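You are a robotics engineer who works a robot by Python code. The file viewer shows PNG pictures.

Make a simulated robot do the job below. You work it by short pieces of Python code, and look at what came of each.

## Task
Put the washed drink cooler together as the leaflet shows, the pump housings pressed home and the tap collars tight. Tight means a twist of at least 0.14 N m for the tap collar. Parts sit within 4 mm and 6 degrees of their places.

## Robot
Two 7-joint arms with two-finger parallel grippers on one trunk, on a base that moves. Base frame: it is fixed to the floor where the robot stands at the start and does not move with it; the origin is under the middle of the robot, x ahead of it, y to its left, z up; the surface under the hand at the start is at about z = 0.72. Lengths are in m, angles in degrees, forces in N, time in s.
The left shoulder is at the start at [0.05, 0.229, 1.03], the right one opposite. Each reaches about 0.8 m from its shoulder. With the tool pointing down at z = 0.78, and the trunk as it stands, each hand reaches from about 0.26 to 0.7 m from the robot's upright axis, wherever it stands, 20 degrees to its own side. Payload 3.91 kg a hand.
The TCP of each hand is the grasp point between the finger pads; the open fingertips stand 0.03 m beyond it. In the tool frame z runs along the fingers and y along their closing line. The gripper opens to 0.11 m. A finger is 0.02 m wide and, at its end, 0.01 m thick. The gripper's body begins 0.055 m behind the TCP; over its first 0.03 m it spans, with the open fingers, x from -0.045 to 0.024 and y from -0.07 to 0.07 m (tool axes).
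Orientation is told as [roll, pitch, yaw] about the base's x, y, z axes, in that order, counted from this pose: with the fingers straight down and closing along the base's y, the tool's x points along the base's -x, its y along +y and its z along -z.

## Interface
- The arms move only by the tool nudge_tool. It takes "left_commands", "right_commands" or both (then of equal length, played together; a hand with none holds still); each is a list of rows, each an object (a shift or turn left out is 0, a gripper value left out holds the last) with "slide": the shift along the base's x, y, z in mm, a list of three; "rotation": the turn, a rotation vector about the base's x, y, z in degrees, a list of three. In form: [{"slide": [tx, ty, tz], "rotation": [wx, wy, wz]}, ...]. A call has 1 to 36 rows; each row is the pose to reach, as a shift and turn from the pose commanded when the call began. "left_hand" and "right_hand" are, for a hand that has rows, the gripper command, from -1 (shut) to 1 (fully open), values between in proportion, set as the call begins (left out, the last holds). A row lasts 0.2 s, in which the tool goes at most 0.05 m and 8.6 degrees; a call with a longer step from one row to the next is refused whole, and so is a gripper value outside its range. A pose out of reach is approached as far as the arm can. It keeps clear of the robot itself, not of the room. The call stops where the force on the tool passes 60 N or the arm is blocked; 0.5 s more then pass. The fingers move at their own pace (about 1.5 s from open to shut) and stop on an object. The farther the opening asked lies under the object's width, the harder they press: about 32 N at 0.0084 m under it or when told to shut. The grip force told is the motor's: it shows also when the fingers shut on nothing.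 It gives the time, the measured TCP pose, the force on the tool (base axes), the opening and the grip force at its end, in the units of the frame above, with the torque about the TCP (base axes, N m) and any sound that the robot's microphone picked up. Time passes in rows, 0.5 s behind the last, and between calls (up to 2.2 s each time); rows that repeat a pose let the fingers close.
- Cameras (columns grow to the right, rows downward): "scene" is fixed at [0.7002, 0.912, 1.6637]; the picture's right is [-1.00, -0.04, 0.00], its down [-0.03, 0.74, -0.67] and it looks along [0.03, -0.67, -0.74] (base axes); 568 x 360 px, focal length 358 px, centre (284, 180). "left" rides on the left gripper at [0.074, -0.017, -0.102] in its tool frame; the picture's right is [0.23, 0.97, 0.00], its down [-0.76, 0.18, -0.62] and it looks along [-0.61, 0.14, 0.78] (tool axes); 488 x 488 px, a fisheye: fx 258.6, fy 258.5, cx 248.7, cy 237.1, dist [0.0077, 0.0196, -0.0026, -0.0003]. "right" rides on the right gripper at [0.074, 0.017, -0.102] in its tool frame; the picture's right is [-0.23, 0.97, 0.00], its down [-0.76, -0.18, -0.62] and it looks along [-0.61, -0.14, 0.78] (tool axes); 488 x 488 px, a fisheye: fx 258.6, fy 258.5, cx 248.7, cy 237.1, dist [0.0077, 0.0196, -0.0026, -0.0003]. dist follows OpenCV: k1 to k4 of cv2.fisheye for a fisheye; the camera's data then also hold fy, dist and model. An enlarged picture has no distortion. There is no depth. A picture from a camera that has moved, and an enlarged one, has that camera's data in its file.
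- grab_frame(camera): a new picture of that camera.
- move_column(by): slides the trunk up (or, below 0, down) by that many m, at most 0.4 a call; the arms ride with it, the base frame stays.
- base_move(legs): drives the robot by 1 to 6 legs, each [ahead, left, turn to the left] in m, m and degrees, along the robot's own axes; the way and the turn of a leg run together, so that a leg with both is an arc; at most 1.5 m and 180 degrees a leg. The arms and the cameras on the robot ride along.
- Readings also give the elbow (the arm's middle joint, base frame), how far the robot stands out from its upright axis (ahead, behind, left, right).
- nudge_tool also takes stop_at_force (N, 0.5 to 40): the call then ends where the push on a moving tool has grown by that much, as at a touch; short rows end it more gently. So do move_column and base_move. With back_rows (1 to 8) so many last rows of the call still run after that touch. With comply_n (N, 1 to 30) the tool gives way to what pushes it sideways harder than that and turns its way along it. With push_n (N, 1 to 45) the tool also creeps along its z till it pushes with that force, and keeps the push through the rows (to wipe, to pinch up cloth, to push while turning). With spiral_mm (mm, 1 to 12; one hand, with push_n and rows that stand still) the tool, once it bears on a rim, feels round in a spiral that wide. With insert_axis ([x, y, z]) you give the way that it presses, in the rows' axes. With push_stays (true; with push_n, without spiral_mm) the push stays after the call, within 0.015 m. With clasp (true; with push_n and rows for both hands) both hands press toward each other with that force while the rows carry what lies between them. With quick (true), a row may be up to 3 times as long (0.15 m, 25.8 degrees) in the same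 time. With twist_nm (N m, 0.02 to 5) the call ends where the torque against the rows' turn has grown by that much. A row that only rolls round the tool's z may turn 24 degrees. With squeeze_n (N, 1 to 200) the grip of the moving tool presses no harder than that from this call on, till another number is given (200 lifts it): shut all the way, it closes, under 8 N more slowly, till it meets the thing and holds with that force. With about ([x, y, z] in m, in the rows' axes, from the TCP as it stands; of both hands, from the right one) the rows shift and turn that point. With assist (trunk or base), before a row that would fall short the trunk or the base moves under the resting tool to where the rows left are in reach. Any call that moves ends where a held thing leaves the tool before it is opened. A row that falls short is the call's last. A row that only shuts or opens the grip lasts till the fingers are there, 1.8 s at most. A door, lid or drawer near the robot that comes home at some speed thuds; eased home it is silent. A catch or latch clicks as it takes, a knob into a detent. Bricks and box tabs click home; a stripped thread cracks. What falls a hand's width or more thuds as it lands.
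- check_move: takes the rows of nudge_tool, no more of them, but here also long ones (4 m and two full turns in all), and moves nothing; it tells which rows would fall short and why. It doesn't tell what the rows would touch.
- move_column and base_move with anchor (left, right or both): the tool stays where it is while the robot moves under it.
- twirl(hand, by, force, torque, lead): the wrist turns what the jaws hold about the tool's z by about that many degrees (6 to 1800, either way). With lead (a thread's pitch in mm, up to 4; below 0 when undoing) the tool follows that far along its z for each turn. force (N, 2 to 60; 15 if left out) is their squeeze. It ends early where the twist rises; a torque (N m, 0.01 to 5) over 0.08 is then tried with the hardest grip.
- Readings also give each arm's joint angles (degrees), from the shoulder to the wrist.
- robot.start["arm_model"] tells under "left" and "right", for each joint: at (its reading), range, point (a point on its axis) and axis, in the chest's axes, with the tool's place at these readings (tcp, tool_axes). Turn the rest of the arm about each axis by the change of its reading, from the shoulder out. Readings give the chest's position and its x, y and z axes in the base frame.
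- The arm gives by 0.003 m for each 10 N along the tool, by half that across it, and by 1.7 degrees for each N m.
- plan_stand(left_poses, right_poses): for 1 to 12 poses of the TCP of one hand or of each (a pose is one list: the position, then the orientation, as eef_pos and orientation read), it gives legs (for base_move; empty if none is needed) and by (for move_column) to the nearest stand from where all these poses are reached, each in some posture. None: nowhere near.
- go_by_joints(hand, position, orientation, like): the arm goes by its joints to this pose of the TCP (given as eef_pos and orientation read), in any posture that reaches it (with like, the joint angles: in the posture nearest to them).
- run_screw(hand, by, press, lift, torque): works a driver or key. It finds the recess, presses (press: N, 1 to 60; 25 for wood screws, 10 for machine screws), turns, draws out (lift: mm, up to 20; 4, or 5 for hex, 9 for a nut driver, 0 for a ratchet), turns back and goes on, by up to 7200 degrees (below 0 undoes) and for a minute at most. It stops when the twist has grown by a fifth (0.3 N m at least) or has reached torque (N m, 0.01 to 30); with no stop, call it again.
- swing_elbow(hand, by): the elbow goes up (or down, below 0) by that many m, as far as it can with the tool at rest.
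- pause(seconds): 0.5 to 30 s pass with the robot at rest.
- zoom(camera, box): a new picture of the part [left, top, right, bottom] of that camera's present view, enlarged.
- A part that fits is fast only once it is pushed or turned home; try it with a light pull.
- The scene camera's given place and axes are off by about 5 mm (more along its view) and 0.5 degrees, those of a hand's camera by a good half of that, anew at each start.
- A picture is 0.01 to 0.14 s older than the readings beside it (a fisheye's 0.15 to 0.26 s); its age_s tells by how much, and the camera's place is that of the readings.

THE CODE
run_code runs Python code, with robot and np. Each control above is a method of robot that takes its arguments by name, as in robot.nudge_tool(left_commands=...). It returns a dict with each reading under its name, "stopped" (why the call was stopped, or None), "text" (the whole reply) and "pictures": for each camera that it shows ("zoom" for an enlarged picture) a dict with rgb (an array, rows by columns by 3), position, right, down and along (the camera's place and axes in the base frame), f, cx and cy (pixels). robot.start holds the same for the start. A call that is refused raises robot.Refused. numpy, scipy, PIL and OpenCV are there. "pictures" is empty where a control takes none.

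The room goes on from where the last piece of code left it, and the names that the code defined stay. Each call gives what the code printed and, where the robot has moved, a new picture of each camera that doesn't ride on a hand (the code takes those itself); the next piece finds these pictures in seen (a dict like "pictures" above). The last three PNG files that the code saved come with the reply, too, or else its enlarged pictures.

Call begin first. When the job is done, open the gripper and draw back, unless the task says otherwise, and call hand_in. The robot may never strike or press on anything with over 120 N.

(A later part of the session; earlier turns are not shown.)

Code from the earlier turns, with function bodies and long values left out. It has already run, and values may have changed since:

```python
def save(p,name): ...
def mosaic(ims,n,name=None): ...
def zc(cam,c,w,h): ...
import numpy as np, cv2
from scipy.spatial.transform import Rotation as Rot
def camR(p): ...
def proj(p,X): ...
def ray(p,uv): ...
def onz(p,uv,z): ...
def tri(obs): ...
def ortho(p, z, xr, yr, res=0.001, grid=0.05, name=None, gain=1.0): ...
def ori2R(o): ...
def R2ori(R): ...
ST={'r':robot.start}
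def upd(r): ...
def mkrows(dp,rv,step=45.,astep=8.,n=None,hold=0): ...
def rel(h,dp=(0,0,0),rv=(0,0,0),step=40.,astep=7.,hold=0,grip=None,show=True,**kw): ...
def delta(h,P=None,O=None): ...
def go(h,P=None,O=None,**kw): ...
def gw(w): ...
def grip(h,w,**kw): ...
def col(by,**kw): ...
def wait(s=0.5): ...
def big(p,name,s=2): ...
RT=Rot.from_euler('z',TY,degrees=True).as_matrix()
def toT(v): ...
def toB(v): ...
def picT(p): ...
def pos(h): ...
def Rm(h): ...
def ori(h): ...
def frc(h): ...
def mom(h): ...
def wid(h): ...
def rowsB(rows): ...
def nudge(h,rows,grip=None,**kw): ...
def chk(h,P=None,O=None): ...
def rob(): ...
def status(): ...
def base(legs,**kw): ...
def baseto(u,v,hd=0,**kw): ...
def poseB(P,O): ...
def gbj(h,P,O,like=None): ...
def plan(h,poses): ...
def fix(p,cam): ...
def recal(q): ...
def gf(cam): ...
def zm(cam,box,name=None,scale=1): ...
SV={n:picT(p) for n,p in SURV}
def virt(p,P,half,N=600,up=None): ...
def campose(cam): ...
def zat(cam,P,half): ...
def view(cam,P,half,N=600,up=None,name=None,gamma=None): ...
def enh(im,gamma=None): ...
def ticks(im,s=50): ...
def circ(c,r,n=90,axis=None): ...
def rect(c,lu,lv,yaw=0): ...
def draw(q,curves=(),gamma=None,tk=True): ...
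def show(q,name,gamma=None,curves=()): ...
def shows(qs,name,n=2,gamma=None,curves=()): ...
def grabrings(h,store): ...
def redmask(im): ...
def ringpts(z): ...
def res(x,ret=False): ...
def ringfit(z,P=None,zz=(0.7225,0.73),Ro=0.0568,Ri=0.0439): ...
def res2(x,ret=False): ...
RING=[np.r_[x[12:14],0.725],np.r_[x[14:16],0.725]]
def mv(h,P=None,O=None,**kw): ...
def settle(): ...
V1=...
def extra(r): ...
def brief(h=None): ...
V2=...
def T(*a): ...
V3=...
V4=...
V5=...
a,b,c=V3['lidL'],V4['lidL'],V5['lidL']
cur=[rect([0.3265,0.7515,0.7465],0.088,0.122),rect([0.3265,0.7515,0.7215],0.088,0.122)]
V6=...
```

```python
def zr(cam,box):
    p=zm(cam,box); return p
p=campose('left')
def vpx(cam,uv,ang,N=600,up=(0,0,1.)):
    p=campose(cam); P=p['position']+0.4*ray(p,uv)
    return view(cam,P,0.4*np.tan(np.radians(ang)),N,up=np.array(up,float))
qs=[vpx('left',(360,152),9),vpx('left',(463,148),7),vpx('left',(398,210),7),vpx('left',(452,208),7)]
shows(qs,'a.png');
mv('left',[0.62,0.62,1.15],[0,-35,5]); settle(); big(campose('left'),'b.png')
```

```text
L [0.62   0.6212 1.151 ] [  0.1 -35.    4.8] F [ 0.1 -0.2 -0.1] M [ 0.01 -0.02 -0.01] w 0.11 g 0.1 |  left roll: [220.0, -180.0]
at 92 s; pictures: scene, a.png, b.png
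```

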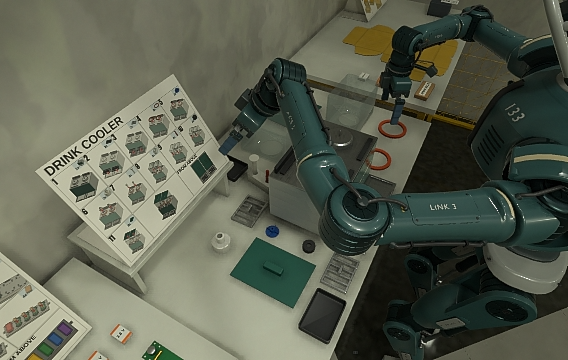

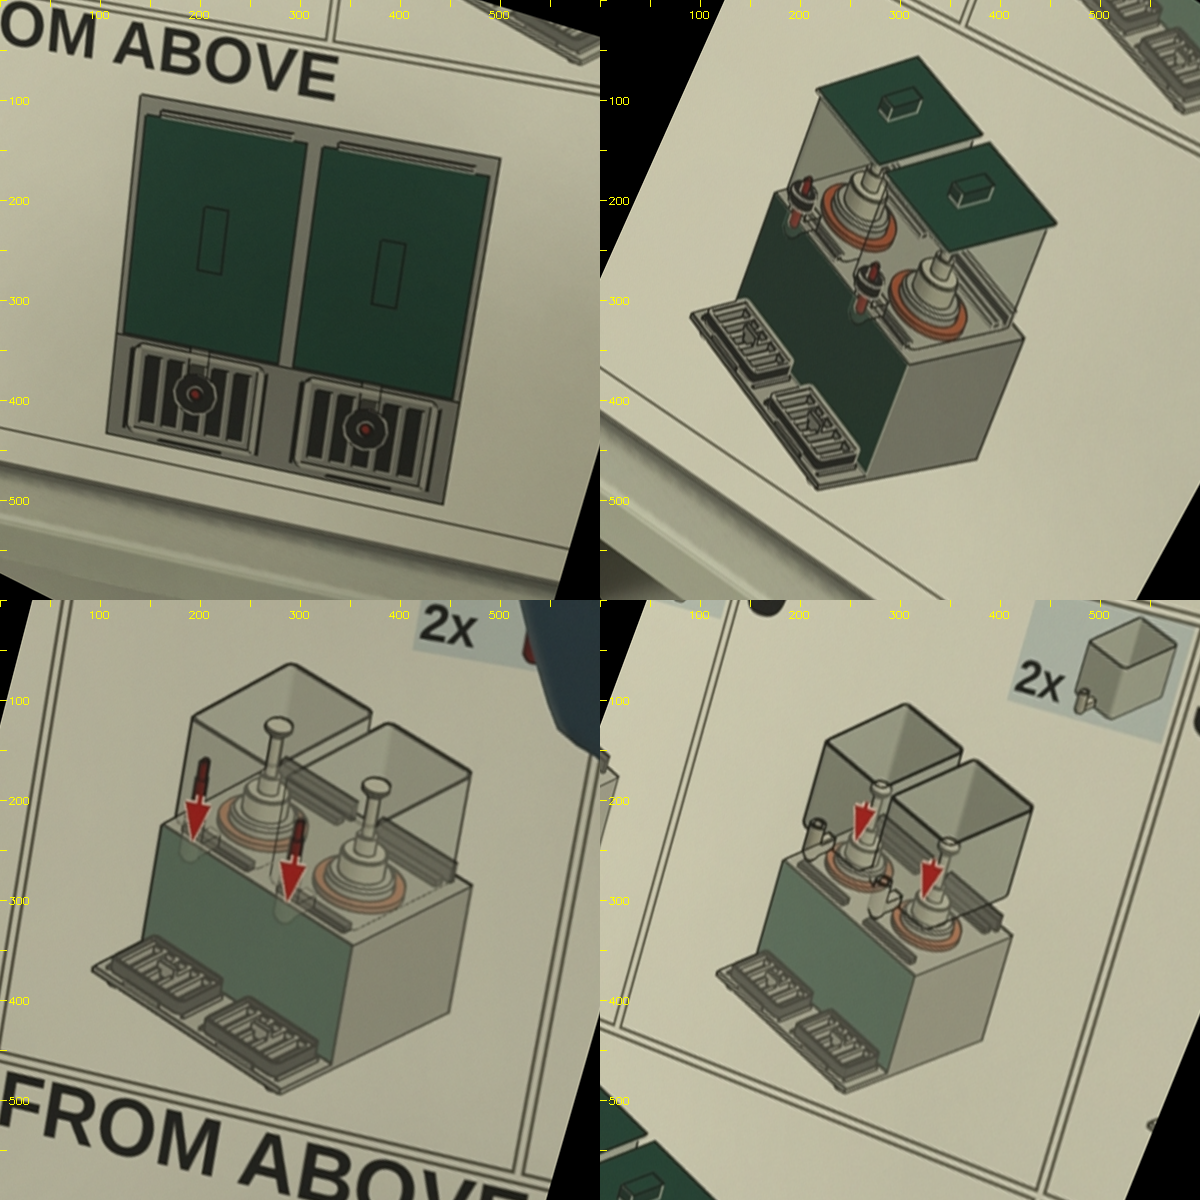

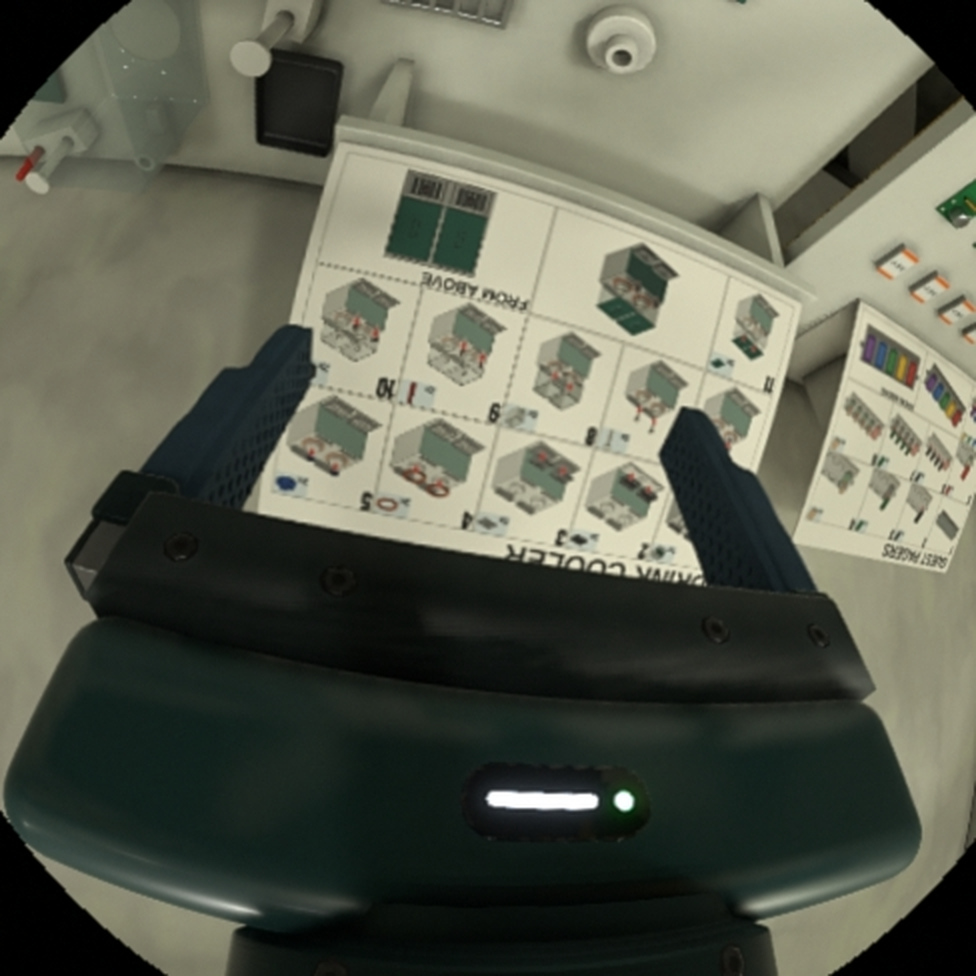

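```python
F7=campose('left')
V7={'trayB':view('left',[0.86,0.41,0.74],0.12)}
mv('left',[0.70,0.33,1.10],[0,-20,0]); settle(); F8=campose('left')
V8={'stand':view('left',[0.72,0.41,0.78],0.10),'trayB':view('left',[0.86,0.41,0.74],0.12),'bowlB':view('left',[0.80,0.235,0.80],0.17),'stand2':view('left',[0.93,0.07,0.78],0.10)}
shows(V8.values(),'a.png',gamma=0.8); big(F8,'b.png'); show(V7['trayB'],'c.png',0.8); status()
```

```text
L [0.6815 0.3944 1.1097] [ -0.  -23.2   0.9] F [-0.1  0.7 -0.5] M [-0.01  0.03 -0.01] w 0.11 g 0.0 |  left hand out of reach, approached as far as the arm can: row 7 (row 7: the arm is stretched; short by 0.03 m and 1.0 degrees) / left roll: [200.0, -140.0]
L [0.6817 0.3949 1.1095] [ -0.  -23.2   1. ] F [-0.6 -0.5  0.4] M [ 0.01 -0.   -0.01] w 0.11 g 0.1 |  
R [0.3792 0.2003 1.0393] [ 0.1  0.  30. ] F [ 1.2 -0.1 -0.5] M [-0.01 -0.   -0.02] w 0.1097 g 0.0 |  
robot [-0.0041  0.4007  0.3   ] chest z 1.217 travel [-0.437, 0.066] t 94.3
left q [96.5, -19.9, -83.2, 6.5, 75.5, -76.0, 27.9] elbow [0.3301 0.5076 1.2542]
right q [82.3, 54.2, -78.6, 121.9, -90.9, 96.6, -142.5] elbow [ 0.2486 -0.0672  1.1957]
at 94 s; pictures: scene, a.png, b.png, c.png
```

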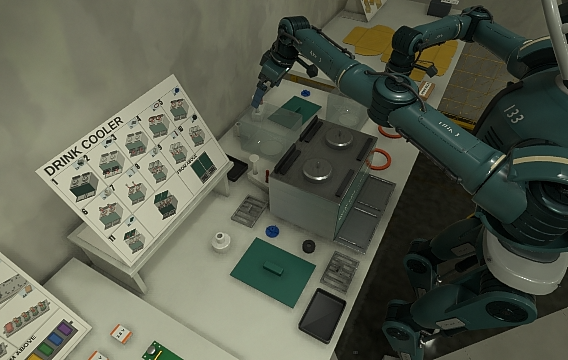

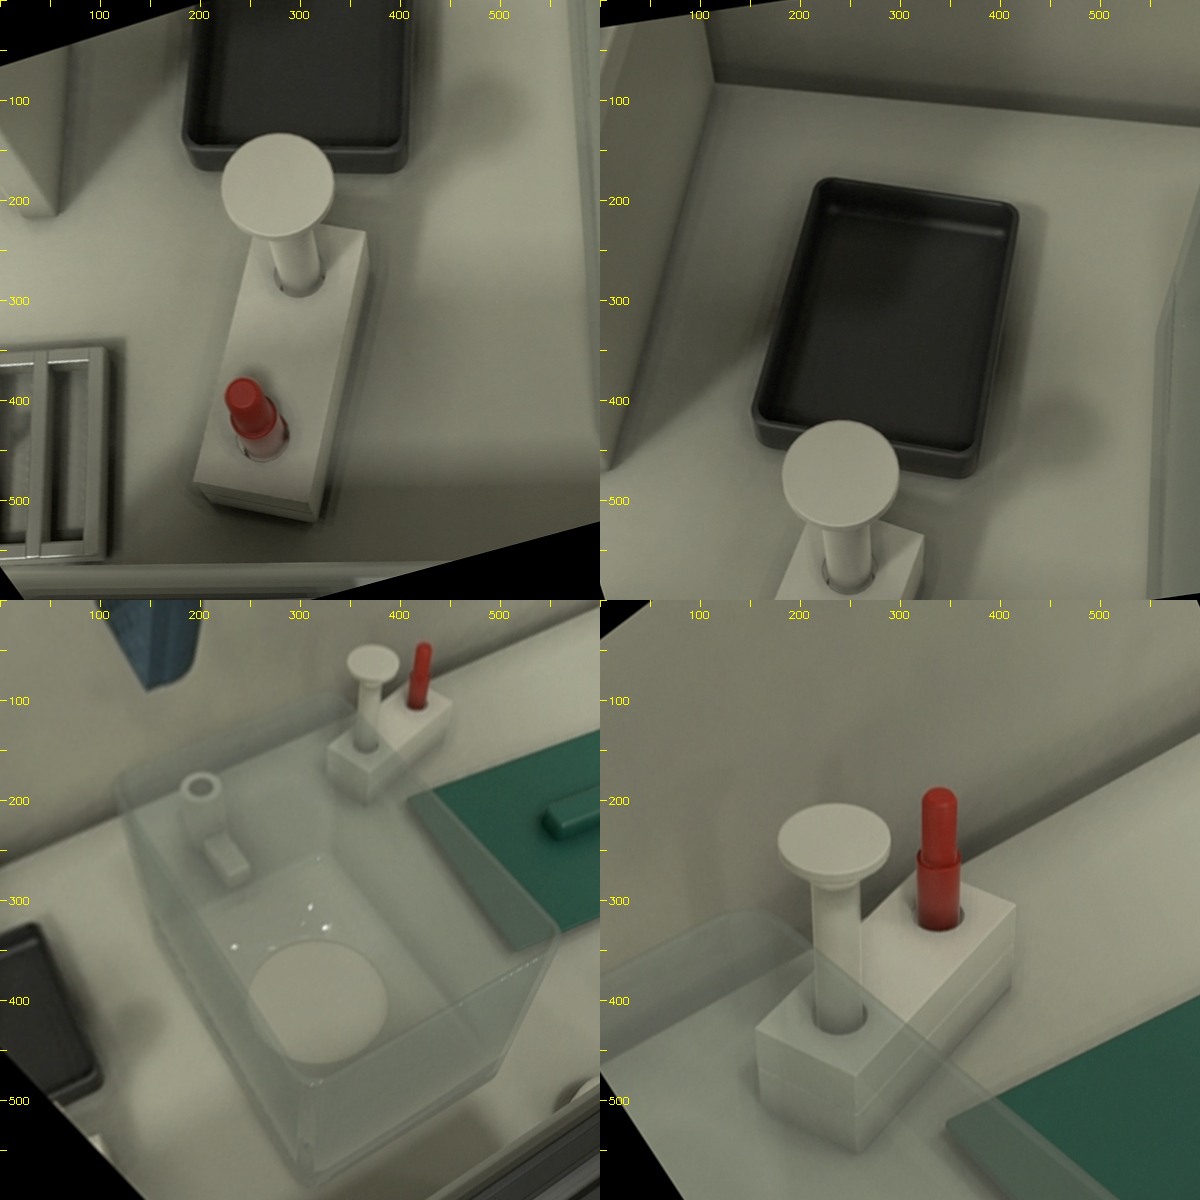

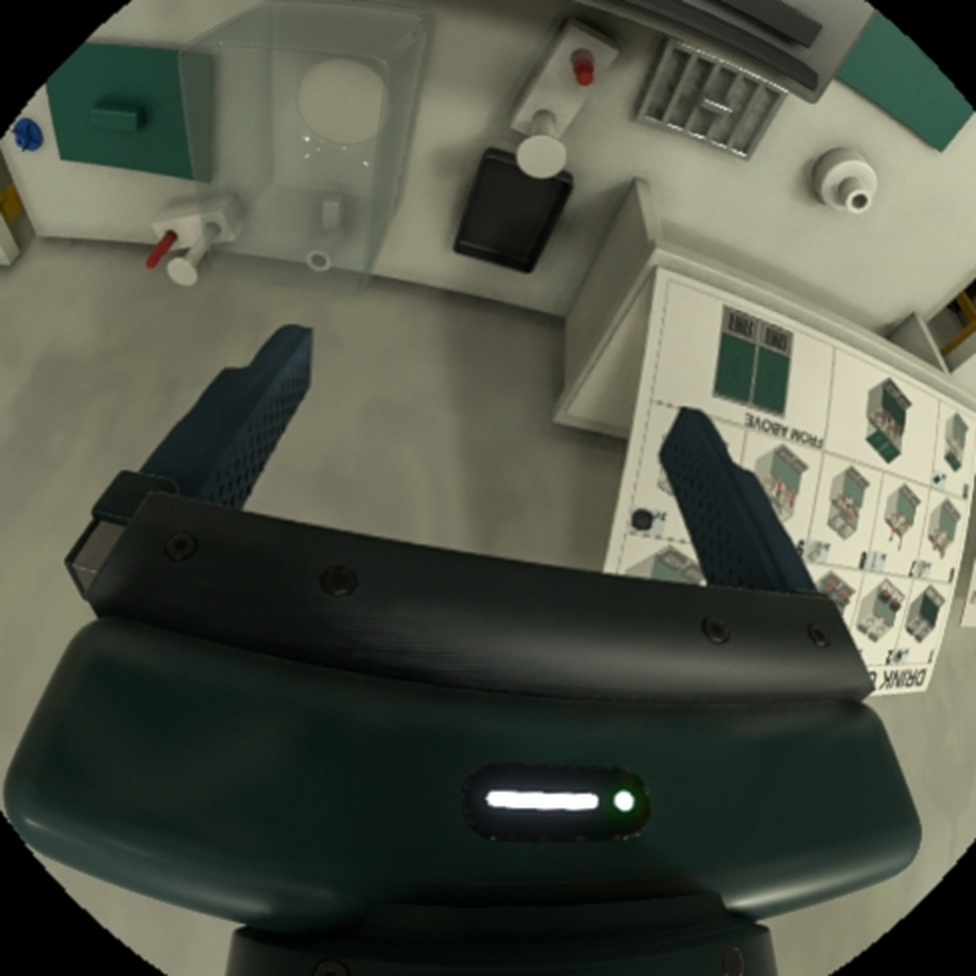

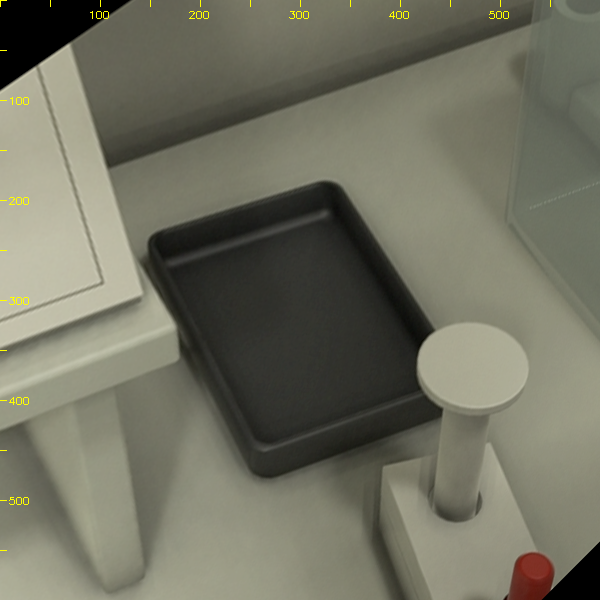

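```python
mv('left',[0.50,0.55,1.10],[0,0,0])
print('tube1 top');T(V6['stand'],(340,187),V8['stand'],(278,184),V7['trayB'],(473,365))
print('stem1 top');T(V6['stand'],(281,387),V8['stand'],(242,392),V7['trayB'],(533,566))
print('stand1 top corners');T(V6['stand'],(166,473),V8['stand'],(194,482));T(V6['stand'],(281,505),V8['stand'],(309,503));T(V6['stand'],(234,208),V7['trayB'],(383,465))
print('stem hole');T(V6['stand'],(237,433),V8['stand'],(263,435)); print('tube hole');T(V6['stand'],(276,272),V8['stand'],(299,272))
print('trayB top corners');T(V6['trayB'],(159,230),V8['trayB'],(219,180),V7['trayB'],(151,236));T(V6['trayB'],(347,181),V8['trayB'],(416,207),V7['trayB'],(335,183));T(V6['trayB'],(243,456),V8['trayB'],(154,412),V7['trayB'],(257,445))
print('bowlB top');T(V6['bowlB'],(416,404),V8['bowlB'],(313,482));T(V6['bowlB'],(568,243),V8['bowlB'],(559,326));T(V6['bowlB'],(110,216),V8['bowlB'],(115,183))
print('bowlB bottom');T(V6['bowlB'],(393,572),V8['bowlB'],(312,584));T(V6['bowlB'],(525,418),V8['bowlB'],(497,474));T(V6['bowlB'],(141,396),V8['bowlB'],(151,326))
print('tap top');T(V6['bowlB'],(147,236),V8['bowlB'],(201,186)); print('hole');T(V6['bowlB'],(329,412),V8['bowlB'],(317,402))
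print('easel');T(F7,(339/2,118/2),F8,(655/2,238/2));T(F7,(345/2,142/2),F8,(657/2,267/2));T(F8,(640/2,179/2),F7,(404/2,59/2))
Sx=SV['S']
T(F8,(657/2,267/2),Sx,(233.5,164));T(F8,(929/2,692/2),Sx,(36,170));T(F8,(556/2,420/2),Sx,(190,137))
print('stand2');T(V8['stand2'],(234,238),SV['L1'],(190,260.5));T(V8['stand2'],(340,193),SV['L1'],(170.5,254.5))
print(onz(F8,(565/2,318/2),0.7215),onz(F8,(35/2,236/2),0.7215))
# easel top-right corner lies at v of the bottom-right corner
d=ray(Sx,(172,74)); o=Sx['position']; print(o+d*(0.49-o[1])/d[1])
```

```text
L [0.4988 0.548  1.1017] [0.  0.  0.3] F [ 1.2 -0.8 -0.4] M [ 0.01  0.06 -0.03] w 0.11 g 0.0 |  left roll: [220.0, -110.0]
tube1 top
[0.7388 0.4124 0.8315] [(2.0, -2.2), (-1.2, -1.0), (0.9, 3.4)]
stem1 top
[0.6804 0.4251 0.8099] [(0.0, -2.0), (-0.8, -1.1), (2.3, 2.5)]
stand1 top corners
[0.6644 0.4483 0.7551] [(0.0, -0.6), (0.0, 0.6)]
[0.6563 0.4091 0.7556] [(-0.0, -1.1), (0.1, 1.1)]
[0.7543 0.432  0.773 ] [(-1.5, -1.8), (2.3, 0.8)]
stem hole
[0.6797 0.4248 0.7561] [(0.0, -1.3), (0.1, 1.3)]
tube hole
[0.7382 0.4123 0.7586] [(0.0, -0.7), (0.1, 0.7)]
trayB top corners
[0.9119 0.451  0.7465] [(-0.3, -2.7), (-0.7, -1.1), (1.6, 3.3)]
[0.9094 0.3677 0.7428] [(-0.1, -3.1), (-0.6, 1.6), (0.1, 1.4)]
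[0.8007 0.4578 0.7441] [(-0.8, -0.7), (-0.1, -0.1), (1.0, 0.7)]
bowlB top
[0.6827 0.3017 0.8632] [(0.8, 0.6), (-0.6, -0.9)]
[0.6851 0.1628 0.8596] [(-4.4, -3.5), (3.5, 5.2)]
[0.8685 0.3035 0.8718] [(-0.2, -0.3), (0.2, 0.4)]
bowlB bottom
[0.6834 0.2998 0.7157] [(1.1, 0.8), (-0.8, -1.1)]
[0.6747 0.1792 0.7358] [(0.4, 0.3), (-0.3, -0.4)]
[0.8734 0.3033 0.7274] [(-3.6, -4.3), (2.2, 4.7)]
tap top
[0.9263 0.2341 0.7781] [(-0.3, -0.4), (0.2, 0.5)]
hole
[0.7752 0.2377 0.7201] [(-0.1, -0.1), (0.1, 0.1)]
easel
[0.7546 0.5008 0.8707] [(0.0, -1.3), (-0.1, 1.4)]
[0.7709 0.5092 0.8794] [(0.0, -0.7), (-0.1, 0.8)]
[0.781  0.5178 0.7243] [(-0.1, 0.4), (0.1, -0.4)]
[0.7534 0.5049 0.881 ] [(2.8, -8.5), (-3.1, -2.7)]
[0.9069 0.92   1.147 ] [(0.0, -0.0), (0.1, -0.1)]
[0.9216 0.489  0.9092] [(2.1, -4.2), (-1.3, -2.3)]
stand2
[0.9158 0.1071 0.8319] [(3.0, 5.3), (-0.1, 0.7)]
[0.927  0.0534 0.8146] [(4.9, 8.8), (-0.2, 1.3)]
[0.9837 0.5126 0.7215] [ 0.9847 -0.2245  0.7215]
[0.9249 0.49   1.1282]
at 97 s; pictures: scene
```

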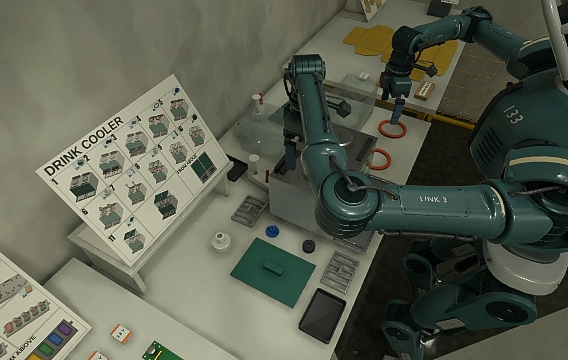

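```python
lib5 = r'''
AM=robot.start['arm_model']
AMn={h:{k:np.array(v,float) for k,v in AM[h].items() if k!='slides'} for h in AM}
def rodr(a,t):
    K=np.array([[0,-a[2],a[1]],[a[2],0,-a[0]],[-a[1],a[0],0]]); return np.eye(3)+np.sin(t)*K+(1-np.cos(t))*K@K
def chest():
    r=ST['r']; return toT(r['chest position']), RT.T@np.array(r['chest axes']).T
def mkchest(u,v,hd,z): return np.array([u,v,z]),Rot.from_euler('z',hd,degrees=True).as_matrix()
def fk(h,q,ch=None):
    m=AMn[h]; p,R=chest() if ch is None else ch
    pts=[];axs=[]
    for i in range(7):
        a=m['axis'][i]/np.linalg.norm(m['axis'][i]); c=m['point'][i]
        pts.append(p+R@c); axs.append(R@a)
        Ri=rodr(a,np.radians(q[i]-m['at'][i])); p=p+R@(c-Ri@c); R=R@Ri
    return p+R@m['tcp'],R@m['tool_axes'].T,np.array(pts),np.array(axs)
def qnow(h): return np.array(ST['r'][h+'_joint angles'],float)
def ik(h,P,O,q0=None,ch=None,it=80,margin=2.):
    Rt=ori2R(O) if np.shape(O)==(3,) else O
    q=(qnow(h) if q0 is None else np.array(q0,float)).copy(); rg=AMn[h]['range']; lo=rg[:,0]+margin; hi=rg[:,1]-margin
    lo[3]=8
    for k in range(it):
        p,R,pts,axs=fk(h,q,ch)
        e=np.r_[np.asarray(P)-p,0.3*Rot.from_matrix(Rt@R.T).as_rotvec()]
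        if np.linalg.norm(e)<2e-4: break
        J=np.vstack([np.cross(axs,p-pts).T,0.3*axs.T])
        free=np.ones(7,bool)
        for _ in range(3):
            Jf=J*free; dq=np.degrees(Jf.T@np.linalg.solve(Jf@Jf.T+2e-4*np.eye(6),e))
            bad=((q<=lo+1e-6)&(dq<0))|((q>=hi-1e-6)&(dq>0))
            if not bad.any(): break
            free&=~bad
        s=np.abs(dq).max()
        if s>15: dq*=15/s
        q=np.clip(q+dq,lo,hi)
    return q,np.linalg.norm(e)
def safe(h,P=None,O=None,**kw):
    dp,rv=delta(h,P,O); rows=mkrows(dp,rv,40,7)
    if len(rows)>36: rows=mkrows(dp,rv,n=36)
    t=robot.check_move(**{h+'_commands':rowsB(rows)})['text']
    if 'every row' not in t: raise RuntimeError(t)
    return mv(h,P,O,**kw)
'''
open('lib5.py','w').write(lib5); exec(lib5)
for h in ('left','right'):
    p,Rr,pts,axs=fk(h,qnow(h)); print(p-pos(h),Rot.from_matrix(Rr@Rm(h).T).as_rotvec(degrees=True),pts[3]-toT(ST['r'][h+'_elbow']))
    print(np.linalg.norm(pts[3]-pts[1]),np.linalg.norm(pts[5]-pts[3]))
safe('left',[0.42,0.58,1.05],[0,0,0])
safe('right',[0.42,0.22,1.10],[0,-60,80]); settle()
G1=view('right',pos('left')+[0,0,0.11],0.17,N=800); G1['hp']=(pos('left'),Rm('left'))
safe('left',[0.42,0.58,1.05],[0,0,90]); settle()
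G2=view('right',pos('left')+[0,0,0.11],0.17,N=800); G2['hp']=(pos('left'),Rm('left'))
show(G1,'a.png',0.7);show(G2,'b.png',0.7)
```

```text
[-0.0002 -0.0003 -0.0009] [ 0.0375  0.0348 -0.1587] [-0.0033 -0.002  -0.0019]
0.3106111729296304 0.3007000820195905
[ 0.0001 -0.      0.0004] [ 0.1453  0.0018 -0.0442] [ 0.0006  0.0002 -0.0003]
0.31063274304544436 0.30071717118026975
L [0.4196 0.5815 1.0493] [-0.3  0.2 -0.5] F [-0.2 -0.1  0. ] M [-0.04 -0.02 -0.01] w 0.11 g 0.1 |  left roll: [230.0, -100.0]
Traceback (most recent call last):
  File "code22", line 49, in <module>
    safe('right',[0.42,0.22,1.10],[0,-60,80]); settle()
    ~~~~^^^^^^^^^^^^^^^^^^^^^^^^^^^^^^^^^^^^^
RuntimeError: right hand would fall short: row 6, 7, 8, 9, 10, 11 (row 6: joint 7 at its end (1 is at the shoulder); short by 0.007 m and 8.0 degrees; another posture of the arm reaches the last pose; with assist the robot looks for a place from which the rows are in reach)
at 98 s; pictures: scene
```

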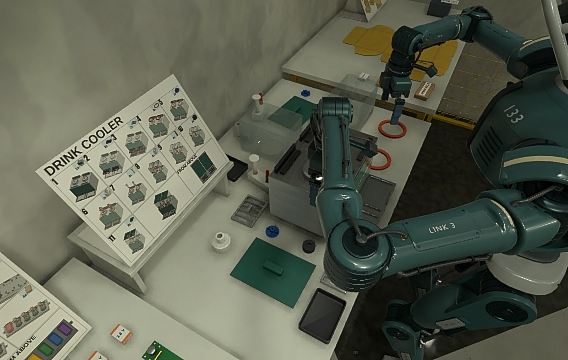

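```python
safe('right',[0.47,0.27,1.13],[70,0,0]); settle()
G1=view('right',pos('left')+[0,0,0.11],0.17,N=800); G1['hp']=(pos('left'),Rm('left'))
safe('left',[0.42,0.58,1.05],[0,0,-90]); settle()
G2=view('right',pos('left')+[0,0,0.11],0.17,N=800); G2['hp']=(pos('left'),Rm('left'))
show(G1,'a.png',0.7);show(G2,'b.png',0.7)
```

```text
R [0.4703 0.2716 1.1306] [69.9  0.1 -0.3] F [-0.3  0.3  0.5] M [ 0.07 -0.    0.  ] w 0.1097 g 0.1 |  right roll: [360.0, -20.0]
L [0.4196 0.5795 1.0492] [  0.3   0.  -89.7] F [ 1.1  0.4 -0.2] M [ 0.   -0.01 -0.02] w 0.11 g 0.1 |  left roll: [140.0, -190.0]
at 105 s; pictures: scene, a.png, b.png
```

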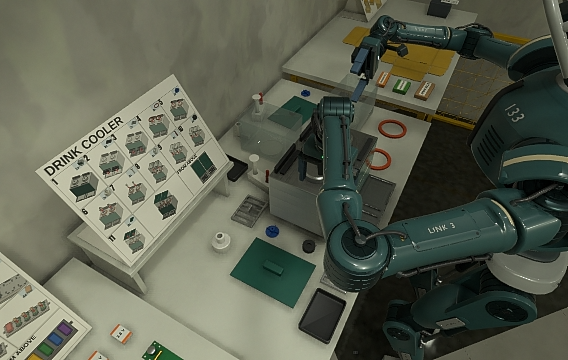

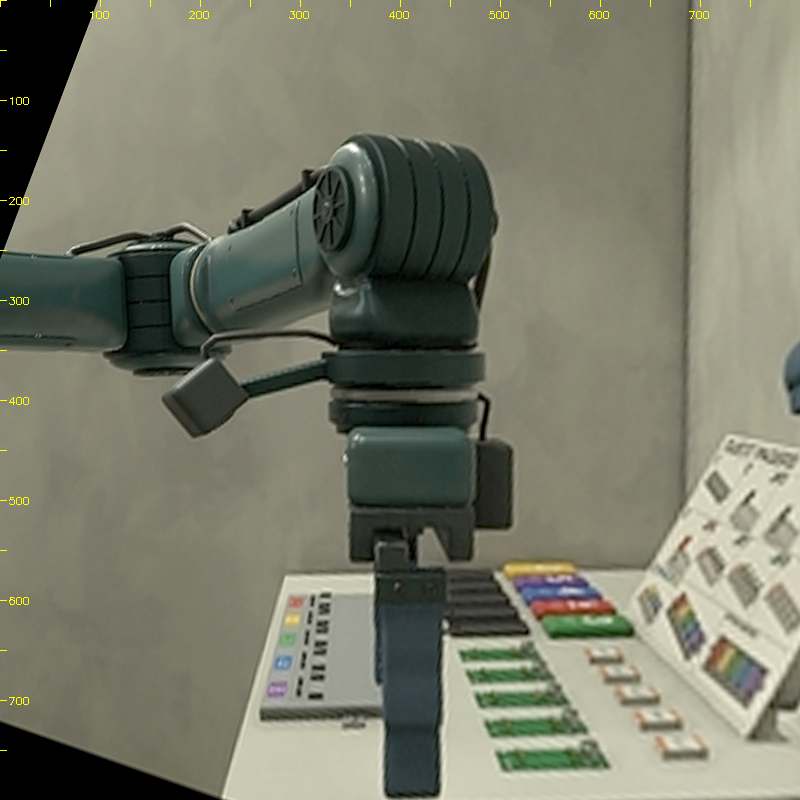

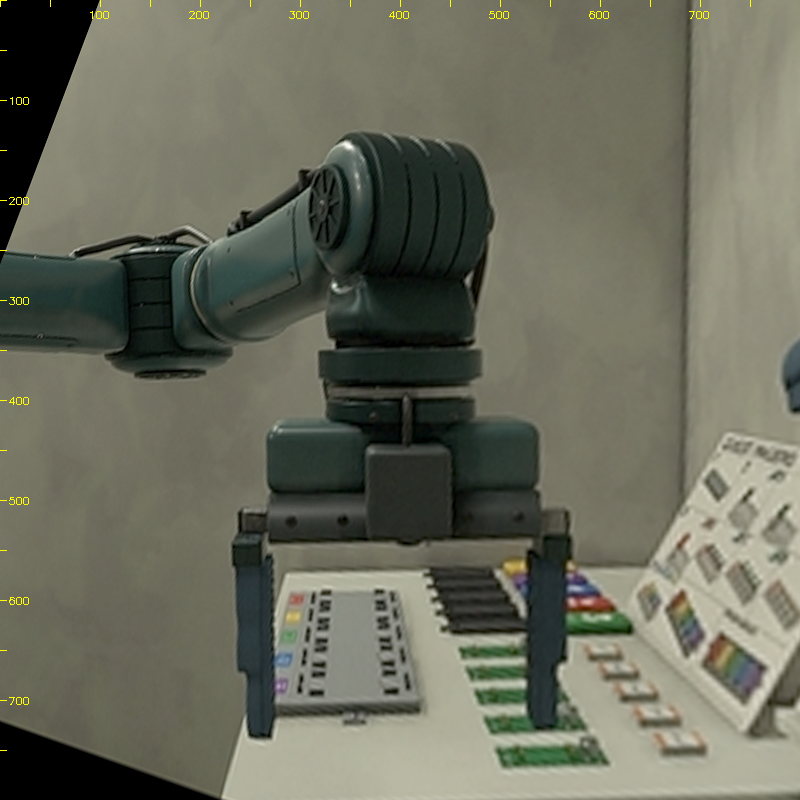

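```python
lib6 = r'''
def boxpts(lo,hi,s=0.008):
    g=[np.linspace(a,b,max(2,int(np.ceil((b-a)/s))+1)) for a,b in zip(lo,hi)]
    P=np.stack(np.meshgrid(*g,indexing='ij'),-1).reshape(-1,3)
    on=(np.abs(P-lo)<1e-9).any(1)|(np.abs(P-hi)<1e-9).any(1)
    return P[on]
def cylpts(r,z0,z1,s=0.01):
    return np.vstack([circ([0,0,z],r,20) for z in np.linspace(z0,z1,int((z1-z0)/s)+2)])
HP={'body':np.vstack([boxpts([-0.024,-0.057,-0.10],[0.024,0.057,-0.052]),boxpts([-0.045,-0.019,-0.093],[-0.024,0.019,-0.053])]),
    'wrist':np.vstack([cylpts(0.035,-0.16,-0.10),cylpts(0.046,-0.225,-0.16)])}
def handpts(h,w):
    s=-1 if h=='left' else 1; d=dict(HP)
    d['cam']=np.vstack([boxpts([0.064,s*0.018-0.019,-0.14],[0.103,s*0.018+0.019,-0.094]),boxpts([0.03,s*0.012-0.01,-0.138],[0.07,s*0.012+0.01,-0.11])])
    f=np.vstack([boxpts([-0.01,w/2,0.002],[0.01,w/2+0.01,0.03],0.005),boxpts([-0.012,w/2,-0.06],[0.012,w/2+0.015,0.002],0.006)])
    d['fing']=np.vstack([f,f*[1,-1,1]])
    return d
def Rz(a): return Rot.from_euler('z',a,degrees=True).as_matrix()
def Ry(a): return Rot.from_euler('y',a,degrees=True).as_matrix()
def Rx(a): return Rot.from_euler('x',a,degrees=True).as_matrix()
def B(u0,u1,v0,v1,z0,z1): return ('box',np.array([u0+u1,v0+v1,z0+z1])/2,np.array([u1-u0,v1-v0,z1-z0])/2,np.eye(3))
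def BO(c,lu,lv,z0,z1,yaw=0): return ('box',np.array([c[0],c[1],(z0+z1)/2]),np.array([lu,lv,z1-z0])/2,Rz(yaw))
def C(c,r,z0,z1): return ('cyl',np.array([c[0],c[1],(z0+z1)/2]),r,(z1-z0)/2)
def sdf(o,P):
    if o[0]=='box': d=np.abs((P-o[1])@o[3])-o[2]
    else:
        q=P-o[1]; d=np.stack([np.hypot(q[:,0],q[:,1])-o[2],np.abs(q[:,2])-o[3]],1)
    return np.linalg.norm(np.maximum(d,0),axis=1)+np.minimum(d.max(1),0)
def bowlboxes(c,yaw,z0,name):
    Rr=Rz(yaw); c=np.array([c[0],c[1],0.]); o={}
    for k,(dx,dy,lu,lv) in {'f':(-0.093,0,0.004,0.138),'b':(0.093,0,0.004,0.138),'l':(0,0.067,0.19,0.004),'r':(0,-0.067,0.19,0.004)}.items():
        o[name+k]=BO(c+Rr@[dx,dy,0],lu,lv,z0,z0+0.146,yaw)
    o[name+'tap']=BO(c+Rr@[-0.13,0,0],0.072,0.03,z0,z0+0.058,yaw)
    return o
HELD={'left':None,'right':None}
def clear(h,P=None,O=None,w=None,q=None,ch=None,skip=(),thr=0.03):
    P=pos(h) if P is None else np.asarray(P,float); Rt=Rm(h) if O is None else (ori2R(O) if np.shape(O)==(3,) else O)
    w=wid(h) if w is None else w
    parts={k:(P+v@Rt.T,0.) for k,v in handpts(h,w).items()}
    if HELD[h] is not None: parts['held']=(P+HELD[h]@Rt.T,0.)
    if q is not None:
        _,_,pts,_=fk(h,q,ch)
        parts['upper']=(np.linspace(pts[1],pts[3],12),0.055); parts['elbow']=(pts[3:4],0.07); parts['fore']=(np.linspace(pts[3],pts[5],14),0.047)
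    out={}
    for n,o in OBS.items():
        if any(n.startswith(s) for s in skip): continue
        for k,(X,r) in parts.items():
            d=sdf(o,X).min()-r
            if d<thr: out[(k,n)]=d
    return out
def fmt(out,n=8): return ', '.join('%s-%s %.0f'%(k[0],k[1],d*1000) for k,d in sorted(out.items(),key=lambda t:t[1])[:n]) or 'clear'
def pathclear(h,P=None,O=None,w=None,skip=(),thr=0.03,start=None):
    P0,Rs,q=(pos(h),Rm(h),qnow(h)) if start is None else start
    P=P0 if P is None else np.asarray(P,float); Rt=Rs if O is None else (ori2R(O) if np.shape(O)==(3,) else O)
    rv=Rot.from_matrix(Rt@Rs.T).as_rotvec(); n=int(max(2,np.linalg.norm(P-P0)/0.015,np.linalg.norm(rv)/0.1))+1
    out={}
    for t in np.linspace(0,1,n+1)[1:]:
        Pi=P0+t*(P-P0); Ri=Rot.from_rotvec(rv*t).as_matrix()@Rs
        q,e=ik(h,Pi,Ri,q,it=12)
        for k,d in clear(h,Pi,Ri,w,q,skip=skip,thr=thr).items(): out[k]=min(out.get(k,1),d)
    return out,(P,Rt,q)
def sm(h,P=None,O=None,skip=(),minc=0.006,w=None,**kw):
    out,_=pathclear(h,P,O,w=w,skip=skip)
    if out: print('   near:',fmt(out,5))
    if out and min(out.values())<minc: raise RuntimeError('too close: '+fmt(out))
    return safe(h,P,O,**kw)
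'''
open('lib6.py','w').write(lib6); exec(lib6)
ZT=0.7215
OBS={'table':B(0.262,0.984,-1.2,1.6,0.68,ZT),'wall':B(0.984,1.2,-1.5,2,0,2.5),
'cooler':B(0.389,0.612,0.2105,0.528,0.72,0.912),'shelf':B(0.291,0.389,0.2105,0.528,0.72,0.739),
'rail':B(0.594,0.612,0.22,0.52,0.91,0.94),
'drumL':C([0.494,0.45],0.044,0.91,0.934),'drumR':C([0.494,0.289],0.044,0.91,0.934),
'spinL':C([0.494,0.45],0.003,0.91,0.957),'spinR':C([0.494,0.289],0.003,0.91,0.957),
'easel1':B(0.75,0.984,0.495,0.95,0.845,0.885),'easel2':B(0.775,0.984,0.508,0.53,0.72,0.9),'easel2b':B(0.775,0.984,0.91,0.94,0.72,0.9),
'easel3':('box',np.array([0.86,0.715,1.0]),np.array([0.16,0.215,0.02]),Ry(-59)),
'stand1':BO([0.709,0.4185],0.10,0.04,0.72,0.757,-12),'tube1':C([0.7388,0.4124],0.017,0.82,0.832),'tube1s':C([0.7388,0.4124],0.007,0.75,0.83),'stem1':C([0.6804,0.425],0.006,0.75,0.811),
'stand2':BO([0.921,0.078],0.10,0.04,0.72,0.757,-78),'tube2':C([0.916,0.107],0.017,0.82,0.832),'tube2s':C([0.916,0.107],0.007,0.75,0.83),'stem2':C([0.927,0.05],0.006,0.75,0.811),
'trayA':BO([0.3255,0.7495],0.086,0.12,0.72,0.743),'trayB':BO([0.855,0.411],0.12,0.086,0.72,0.743,-3),
'gridA':BO([0.333,0.6085],0.078,0.111,0.72,0.73),'gridAh':BO([0.333,0.6085],0.008,0.026,0.72,0.742),'gridB':BO([0.678,0.543],0.078,0.111,0.72,0.73),'gridBh':BO([0.678,0.543],0.008,0.026,0.72,0.742),
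'houL':C([0.695,0.69],0.029,0.72,0.78),'houR':C([0.61,0.147],0.029,0.72,0.78),
'impL':C([0.577,0.579],0.021,0.72,0.738),'impR':C([0.81,-0.16],0.021,0.72,0.738),
'colL':C([0.449,0.577],0.02,0.72,0.737),'colR':C([0.507,0.165],0.02,0.72,0.737),
'lidL':BO([0.505,0.698],0.206,0.146,0.72,0.729),'lidLh':BO([0.505,0.698],0.06,0.022,0.72,0.746),'lidR':BO([0.795,0.0],0.146,0.206,0.72,0.729,-6),'lidRh':BO([0.795,0.0],0.022,0.06,0.72,0.746,-6),
'ring0':C(RING[0],0.057,0.72,0.729),'ring1':C(RING[1],0.057,0.72,0.729)}
OBS.update(bowlboxes([0.776,0.236],180,ZT,'bowlB')); OBS.update(bowlboxes([0.573,-0.075],-92,ZT,'bowlA'))
sm('right',[0.30,0.0,1.10],[0,0,0]); 
sm('left',[0.35,0.68,1.0],[0,0,0]);
status(); print(ST['r']['stands out'])
LG=view('scene',[0.1,0.45,0.6],0.45,N=800); show(LG,'a.png',0.6)
```

```text
R [ 0.3011 -0.0016  1.1004] [-0.2  0.2  0.1] F [ 0.3 -1.   0.7] M [ 0.    0.01 -0.03] w 0.1097 g 0.2 |  right roll: [320.0, -20.0]
L [0.3506 0.6785 0.9995] [-0.2 -0.1  0. ] F [0.  0.1 0.4] M [-0.01  0.    0.02] w 0.11 g 0.0 |  left roll: [220.0, -110.0]
L [0.3506 0.6785 0.9995] [-0.2 -0.1  0. ] F [0.  0.1 0.4] M [-0.01  0.    0.02] w 0.11 g 0.0 |  left roll: [220.0, -110.0]
R [ 0.3009 -0.0015  1.1006] [-0.   0.2 -0.1] F [ 0.9 -0.  -0.9] M [-0.01  0.    0.03] w 0.1097 g 0.0 |  left roll: [220.0, -110.0]
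robot [-0.004   0.4006  0.3   ] chest z 1.2178 travel [-0.437, 0.066] t 110.3
left q [79.2, 71.1, -83.8, 127.1, 84.8, -88.6, 55.7] elbow [0.1629 0.9168 1.2014]
right q [72.4, 95.9, -58.2, 125.8, -80.1, 100.7, -148.4] elbow [ 0.042  -0.1399  1.2312]
[0.4, 0.295, 0.578, 0.602]
at 110 s; pictures: scene, a.png
```

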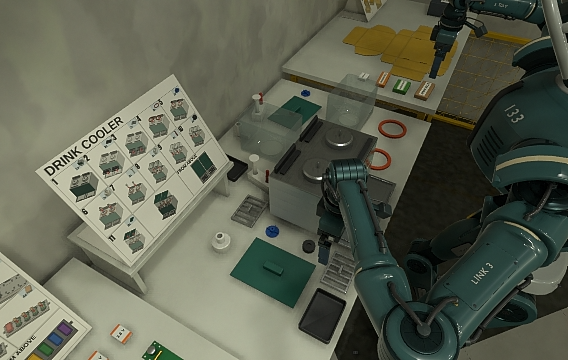

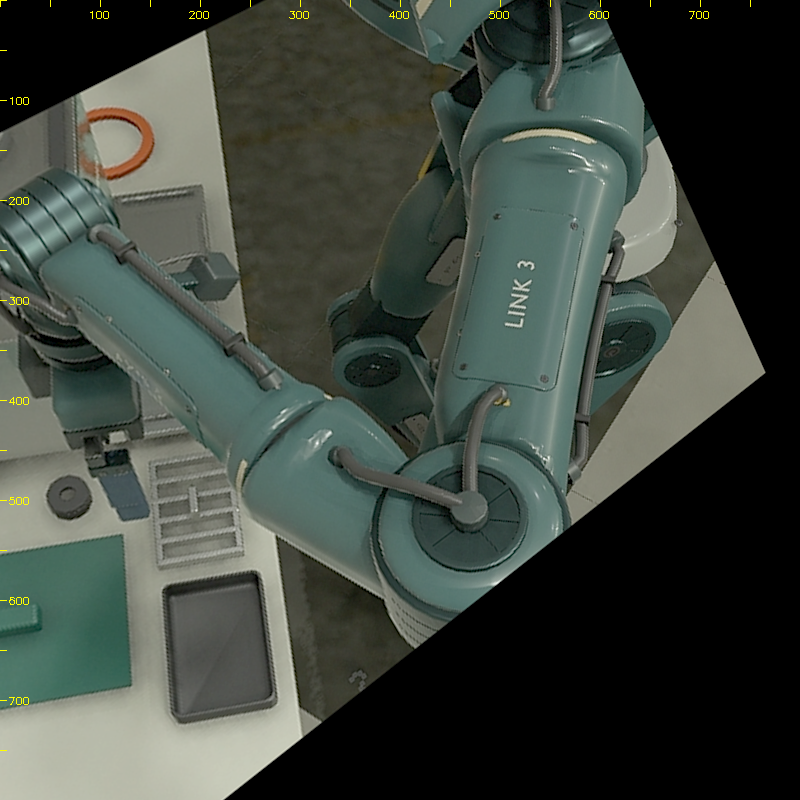

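```python
sm('right',[0.20,-0.08,0.98],[30,0,-20]); 
sm('right',[0.15,-0.05,0.86],[55,0,0]); settle(); status()
LG=view('right',[0.1,0.33,0.62],0.45,N=800)
cur=[np.array([[u,0.3,z] for z in np.linspace(0.2,1.1,10)]) for u in (0,0.1,0.2)]+[np.array([[u,0.3,z] for u in np.linspace(-0.2,0.4,10)]) for z in (0.72,0.62,0.52)]
show(LG,'a.png',0.6,cur); big(campose('right'),'b.png')
```

```text
R [ 0.1993 -0.0787  0.9798] [ 29.9  -0.3 -19.7] F [-0.5  0.3 -0.5] M [ 0.01 -0.02  0.  ] w 0.1097 g 0.1 |  right roll: [360.0, 0.0]
Traceback (most recent call last):
  File "code25", line 2, in <module>
    sm('right',[0.15,-0.05,0.86],[55,0,0]); settle(); status()
    ~~^^^^^^^^^^^^^^^^^^^^^^^^^^^^^^^^^^^^
RuntimeError: right hand would fall short: row 1, 2, 3, 4, 5 (row 1: joint 6, 7 at its end (1 is at the shoulder); short by 0.019 m and 4.0 degrees; another posture of the arm reaches the last pose; with assist the robot looks for a place from which the rows are in reach)
at 113 s; pictures: scene
```

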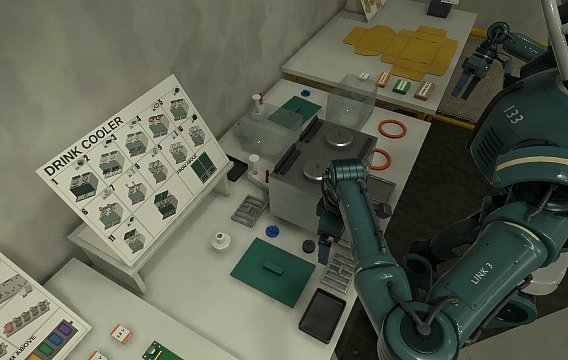

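```python
settle(); status()
LG=view('right',[0.1,0.33,0.62],0.45,N=800,up=np.array([0,0,1.]))
cur=[np.array([[u,0.3,z] for z in np.linspace(0.2,1.1,10)]) for u in (0,0.1,0.2)]+[np.array([[u,0.3,z] for u in np.linspace(-0.2,0.4,10)]) for z in (0.72,0.62,0.52)]
show(LG,'a.png',0.6,cur); big(campose('right'),'b.png')
```

```text
L [0.3507 0.6786 0.9994] [-0.2 -0.2 -0.1] F [-0.2  0.7  0.2] M [ 0.02 -0.02 -0.01] w 0.11 g 0.1 |  
R [ 0.199  -0.079   0.9796] [ 29.9  -0.3 -19.7] F [ 0.1 -0.2  0. ] M [ 0.   -0.01  0.02] w 0.1097 g 0.2 |  
robot [-0.0041  0.4007  0.3   ] chest z 1.2154 travel [-0.437, 0.066] t 113.3
left q [80.6, 71.1, -85.0, 127.1, 85.2, -88.5, 55.6] elbow [0.166  0.9175 1.197 ]
right q [123.1, 133.6, -114.0, 113.8, -79.9, 96.8, -172.4] elbow [-0.1123 -0.0661  1.1015]
at 113 s; pictures: scene, a.png, b.png
```

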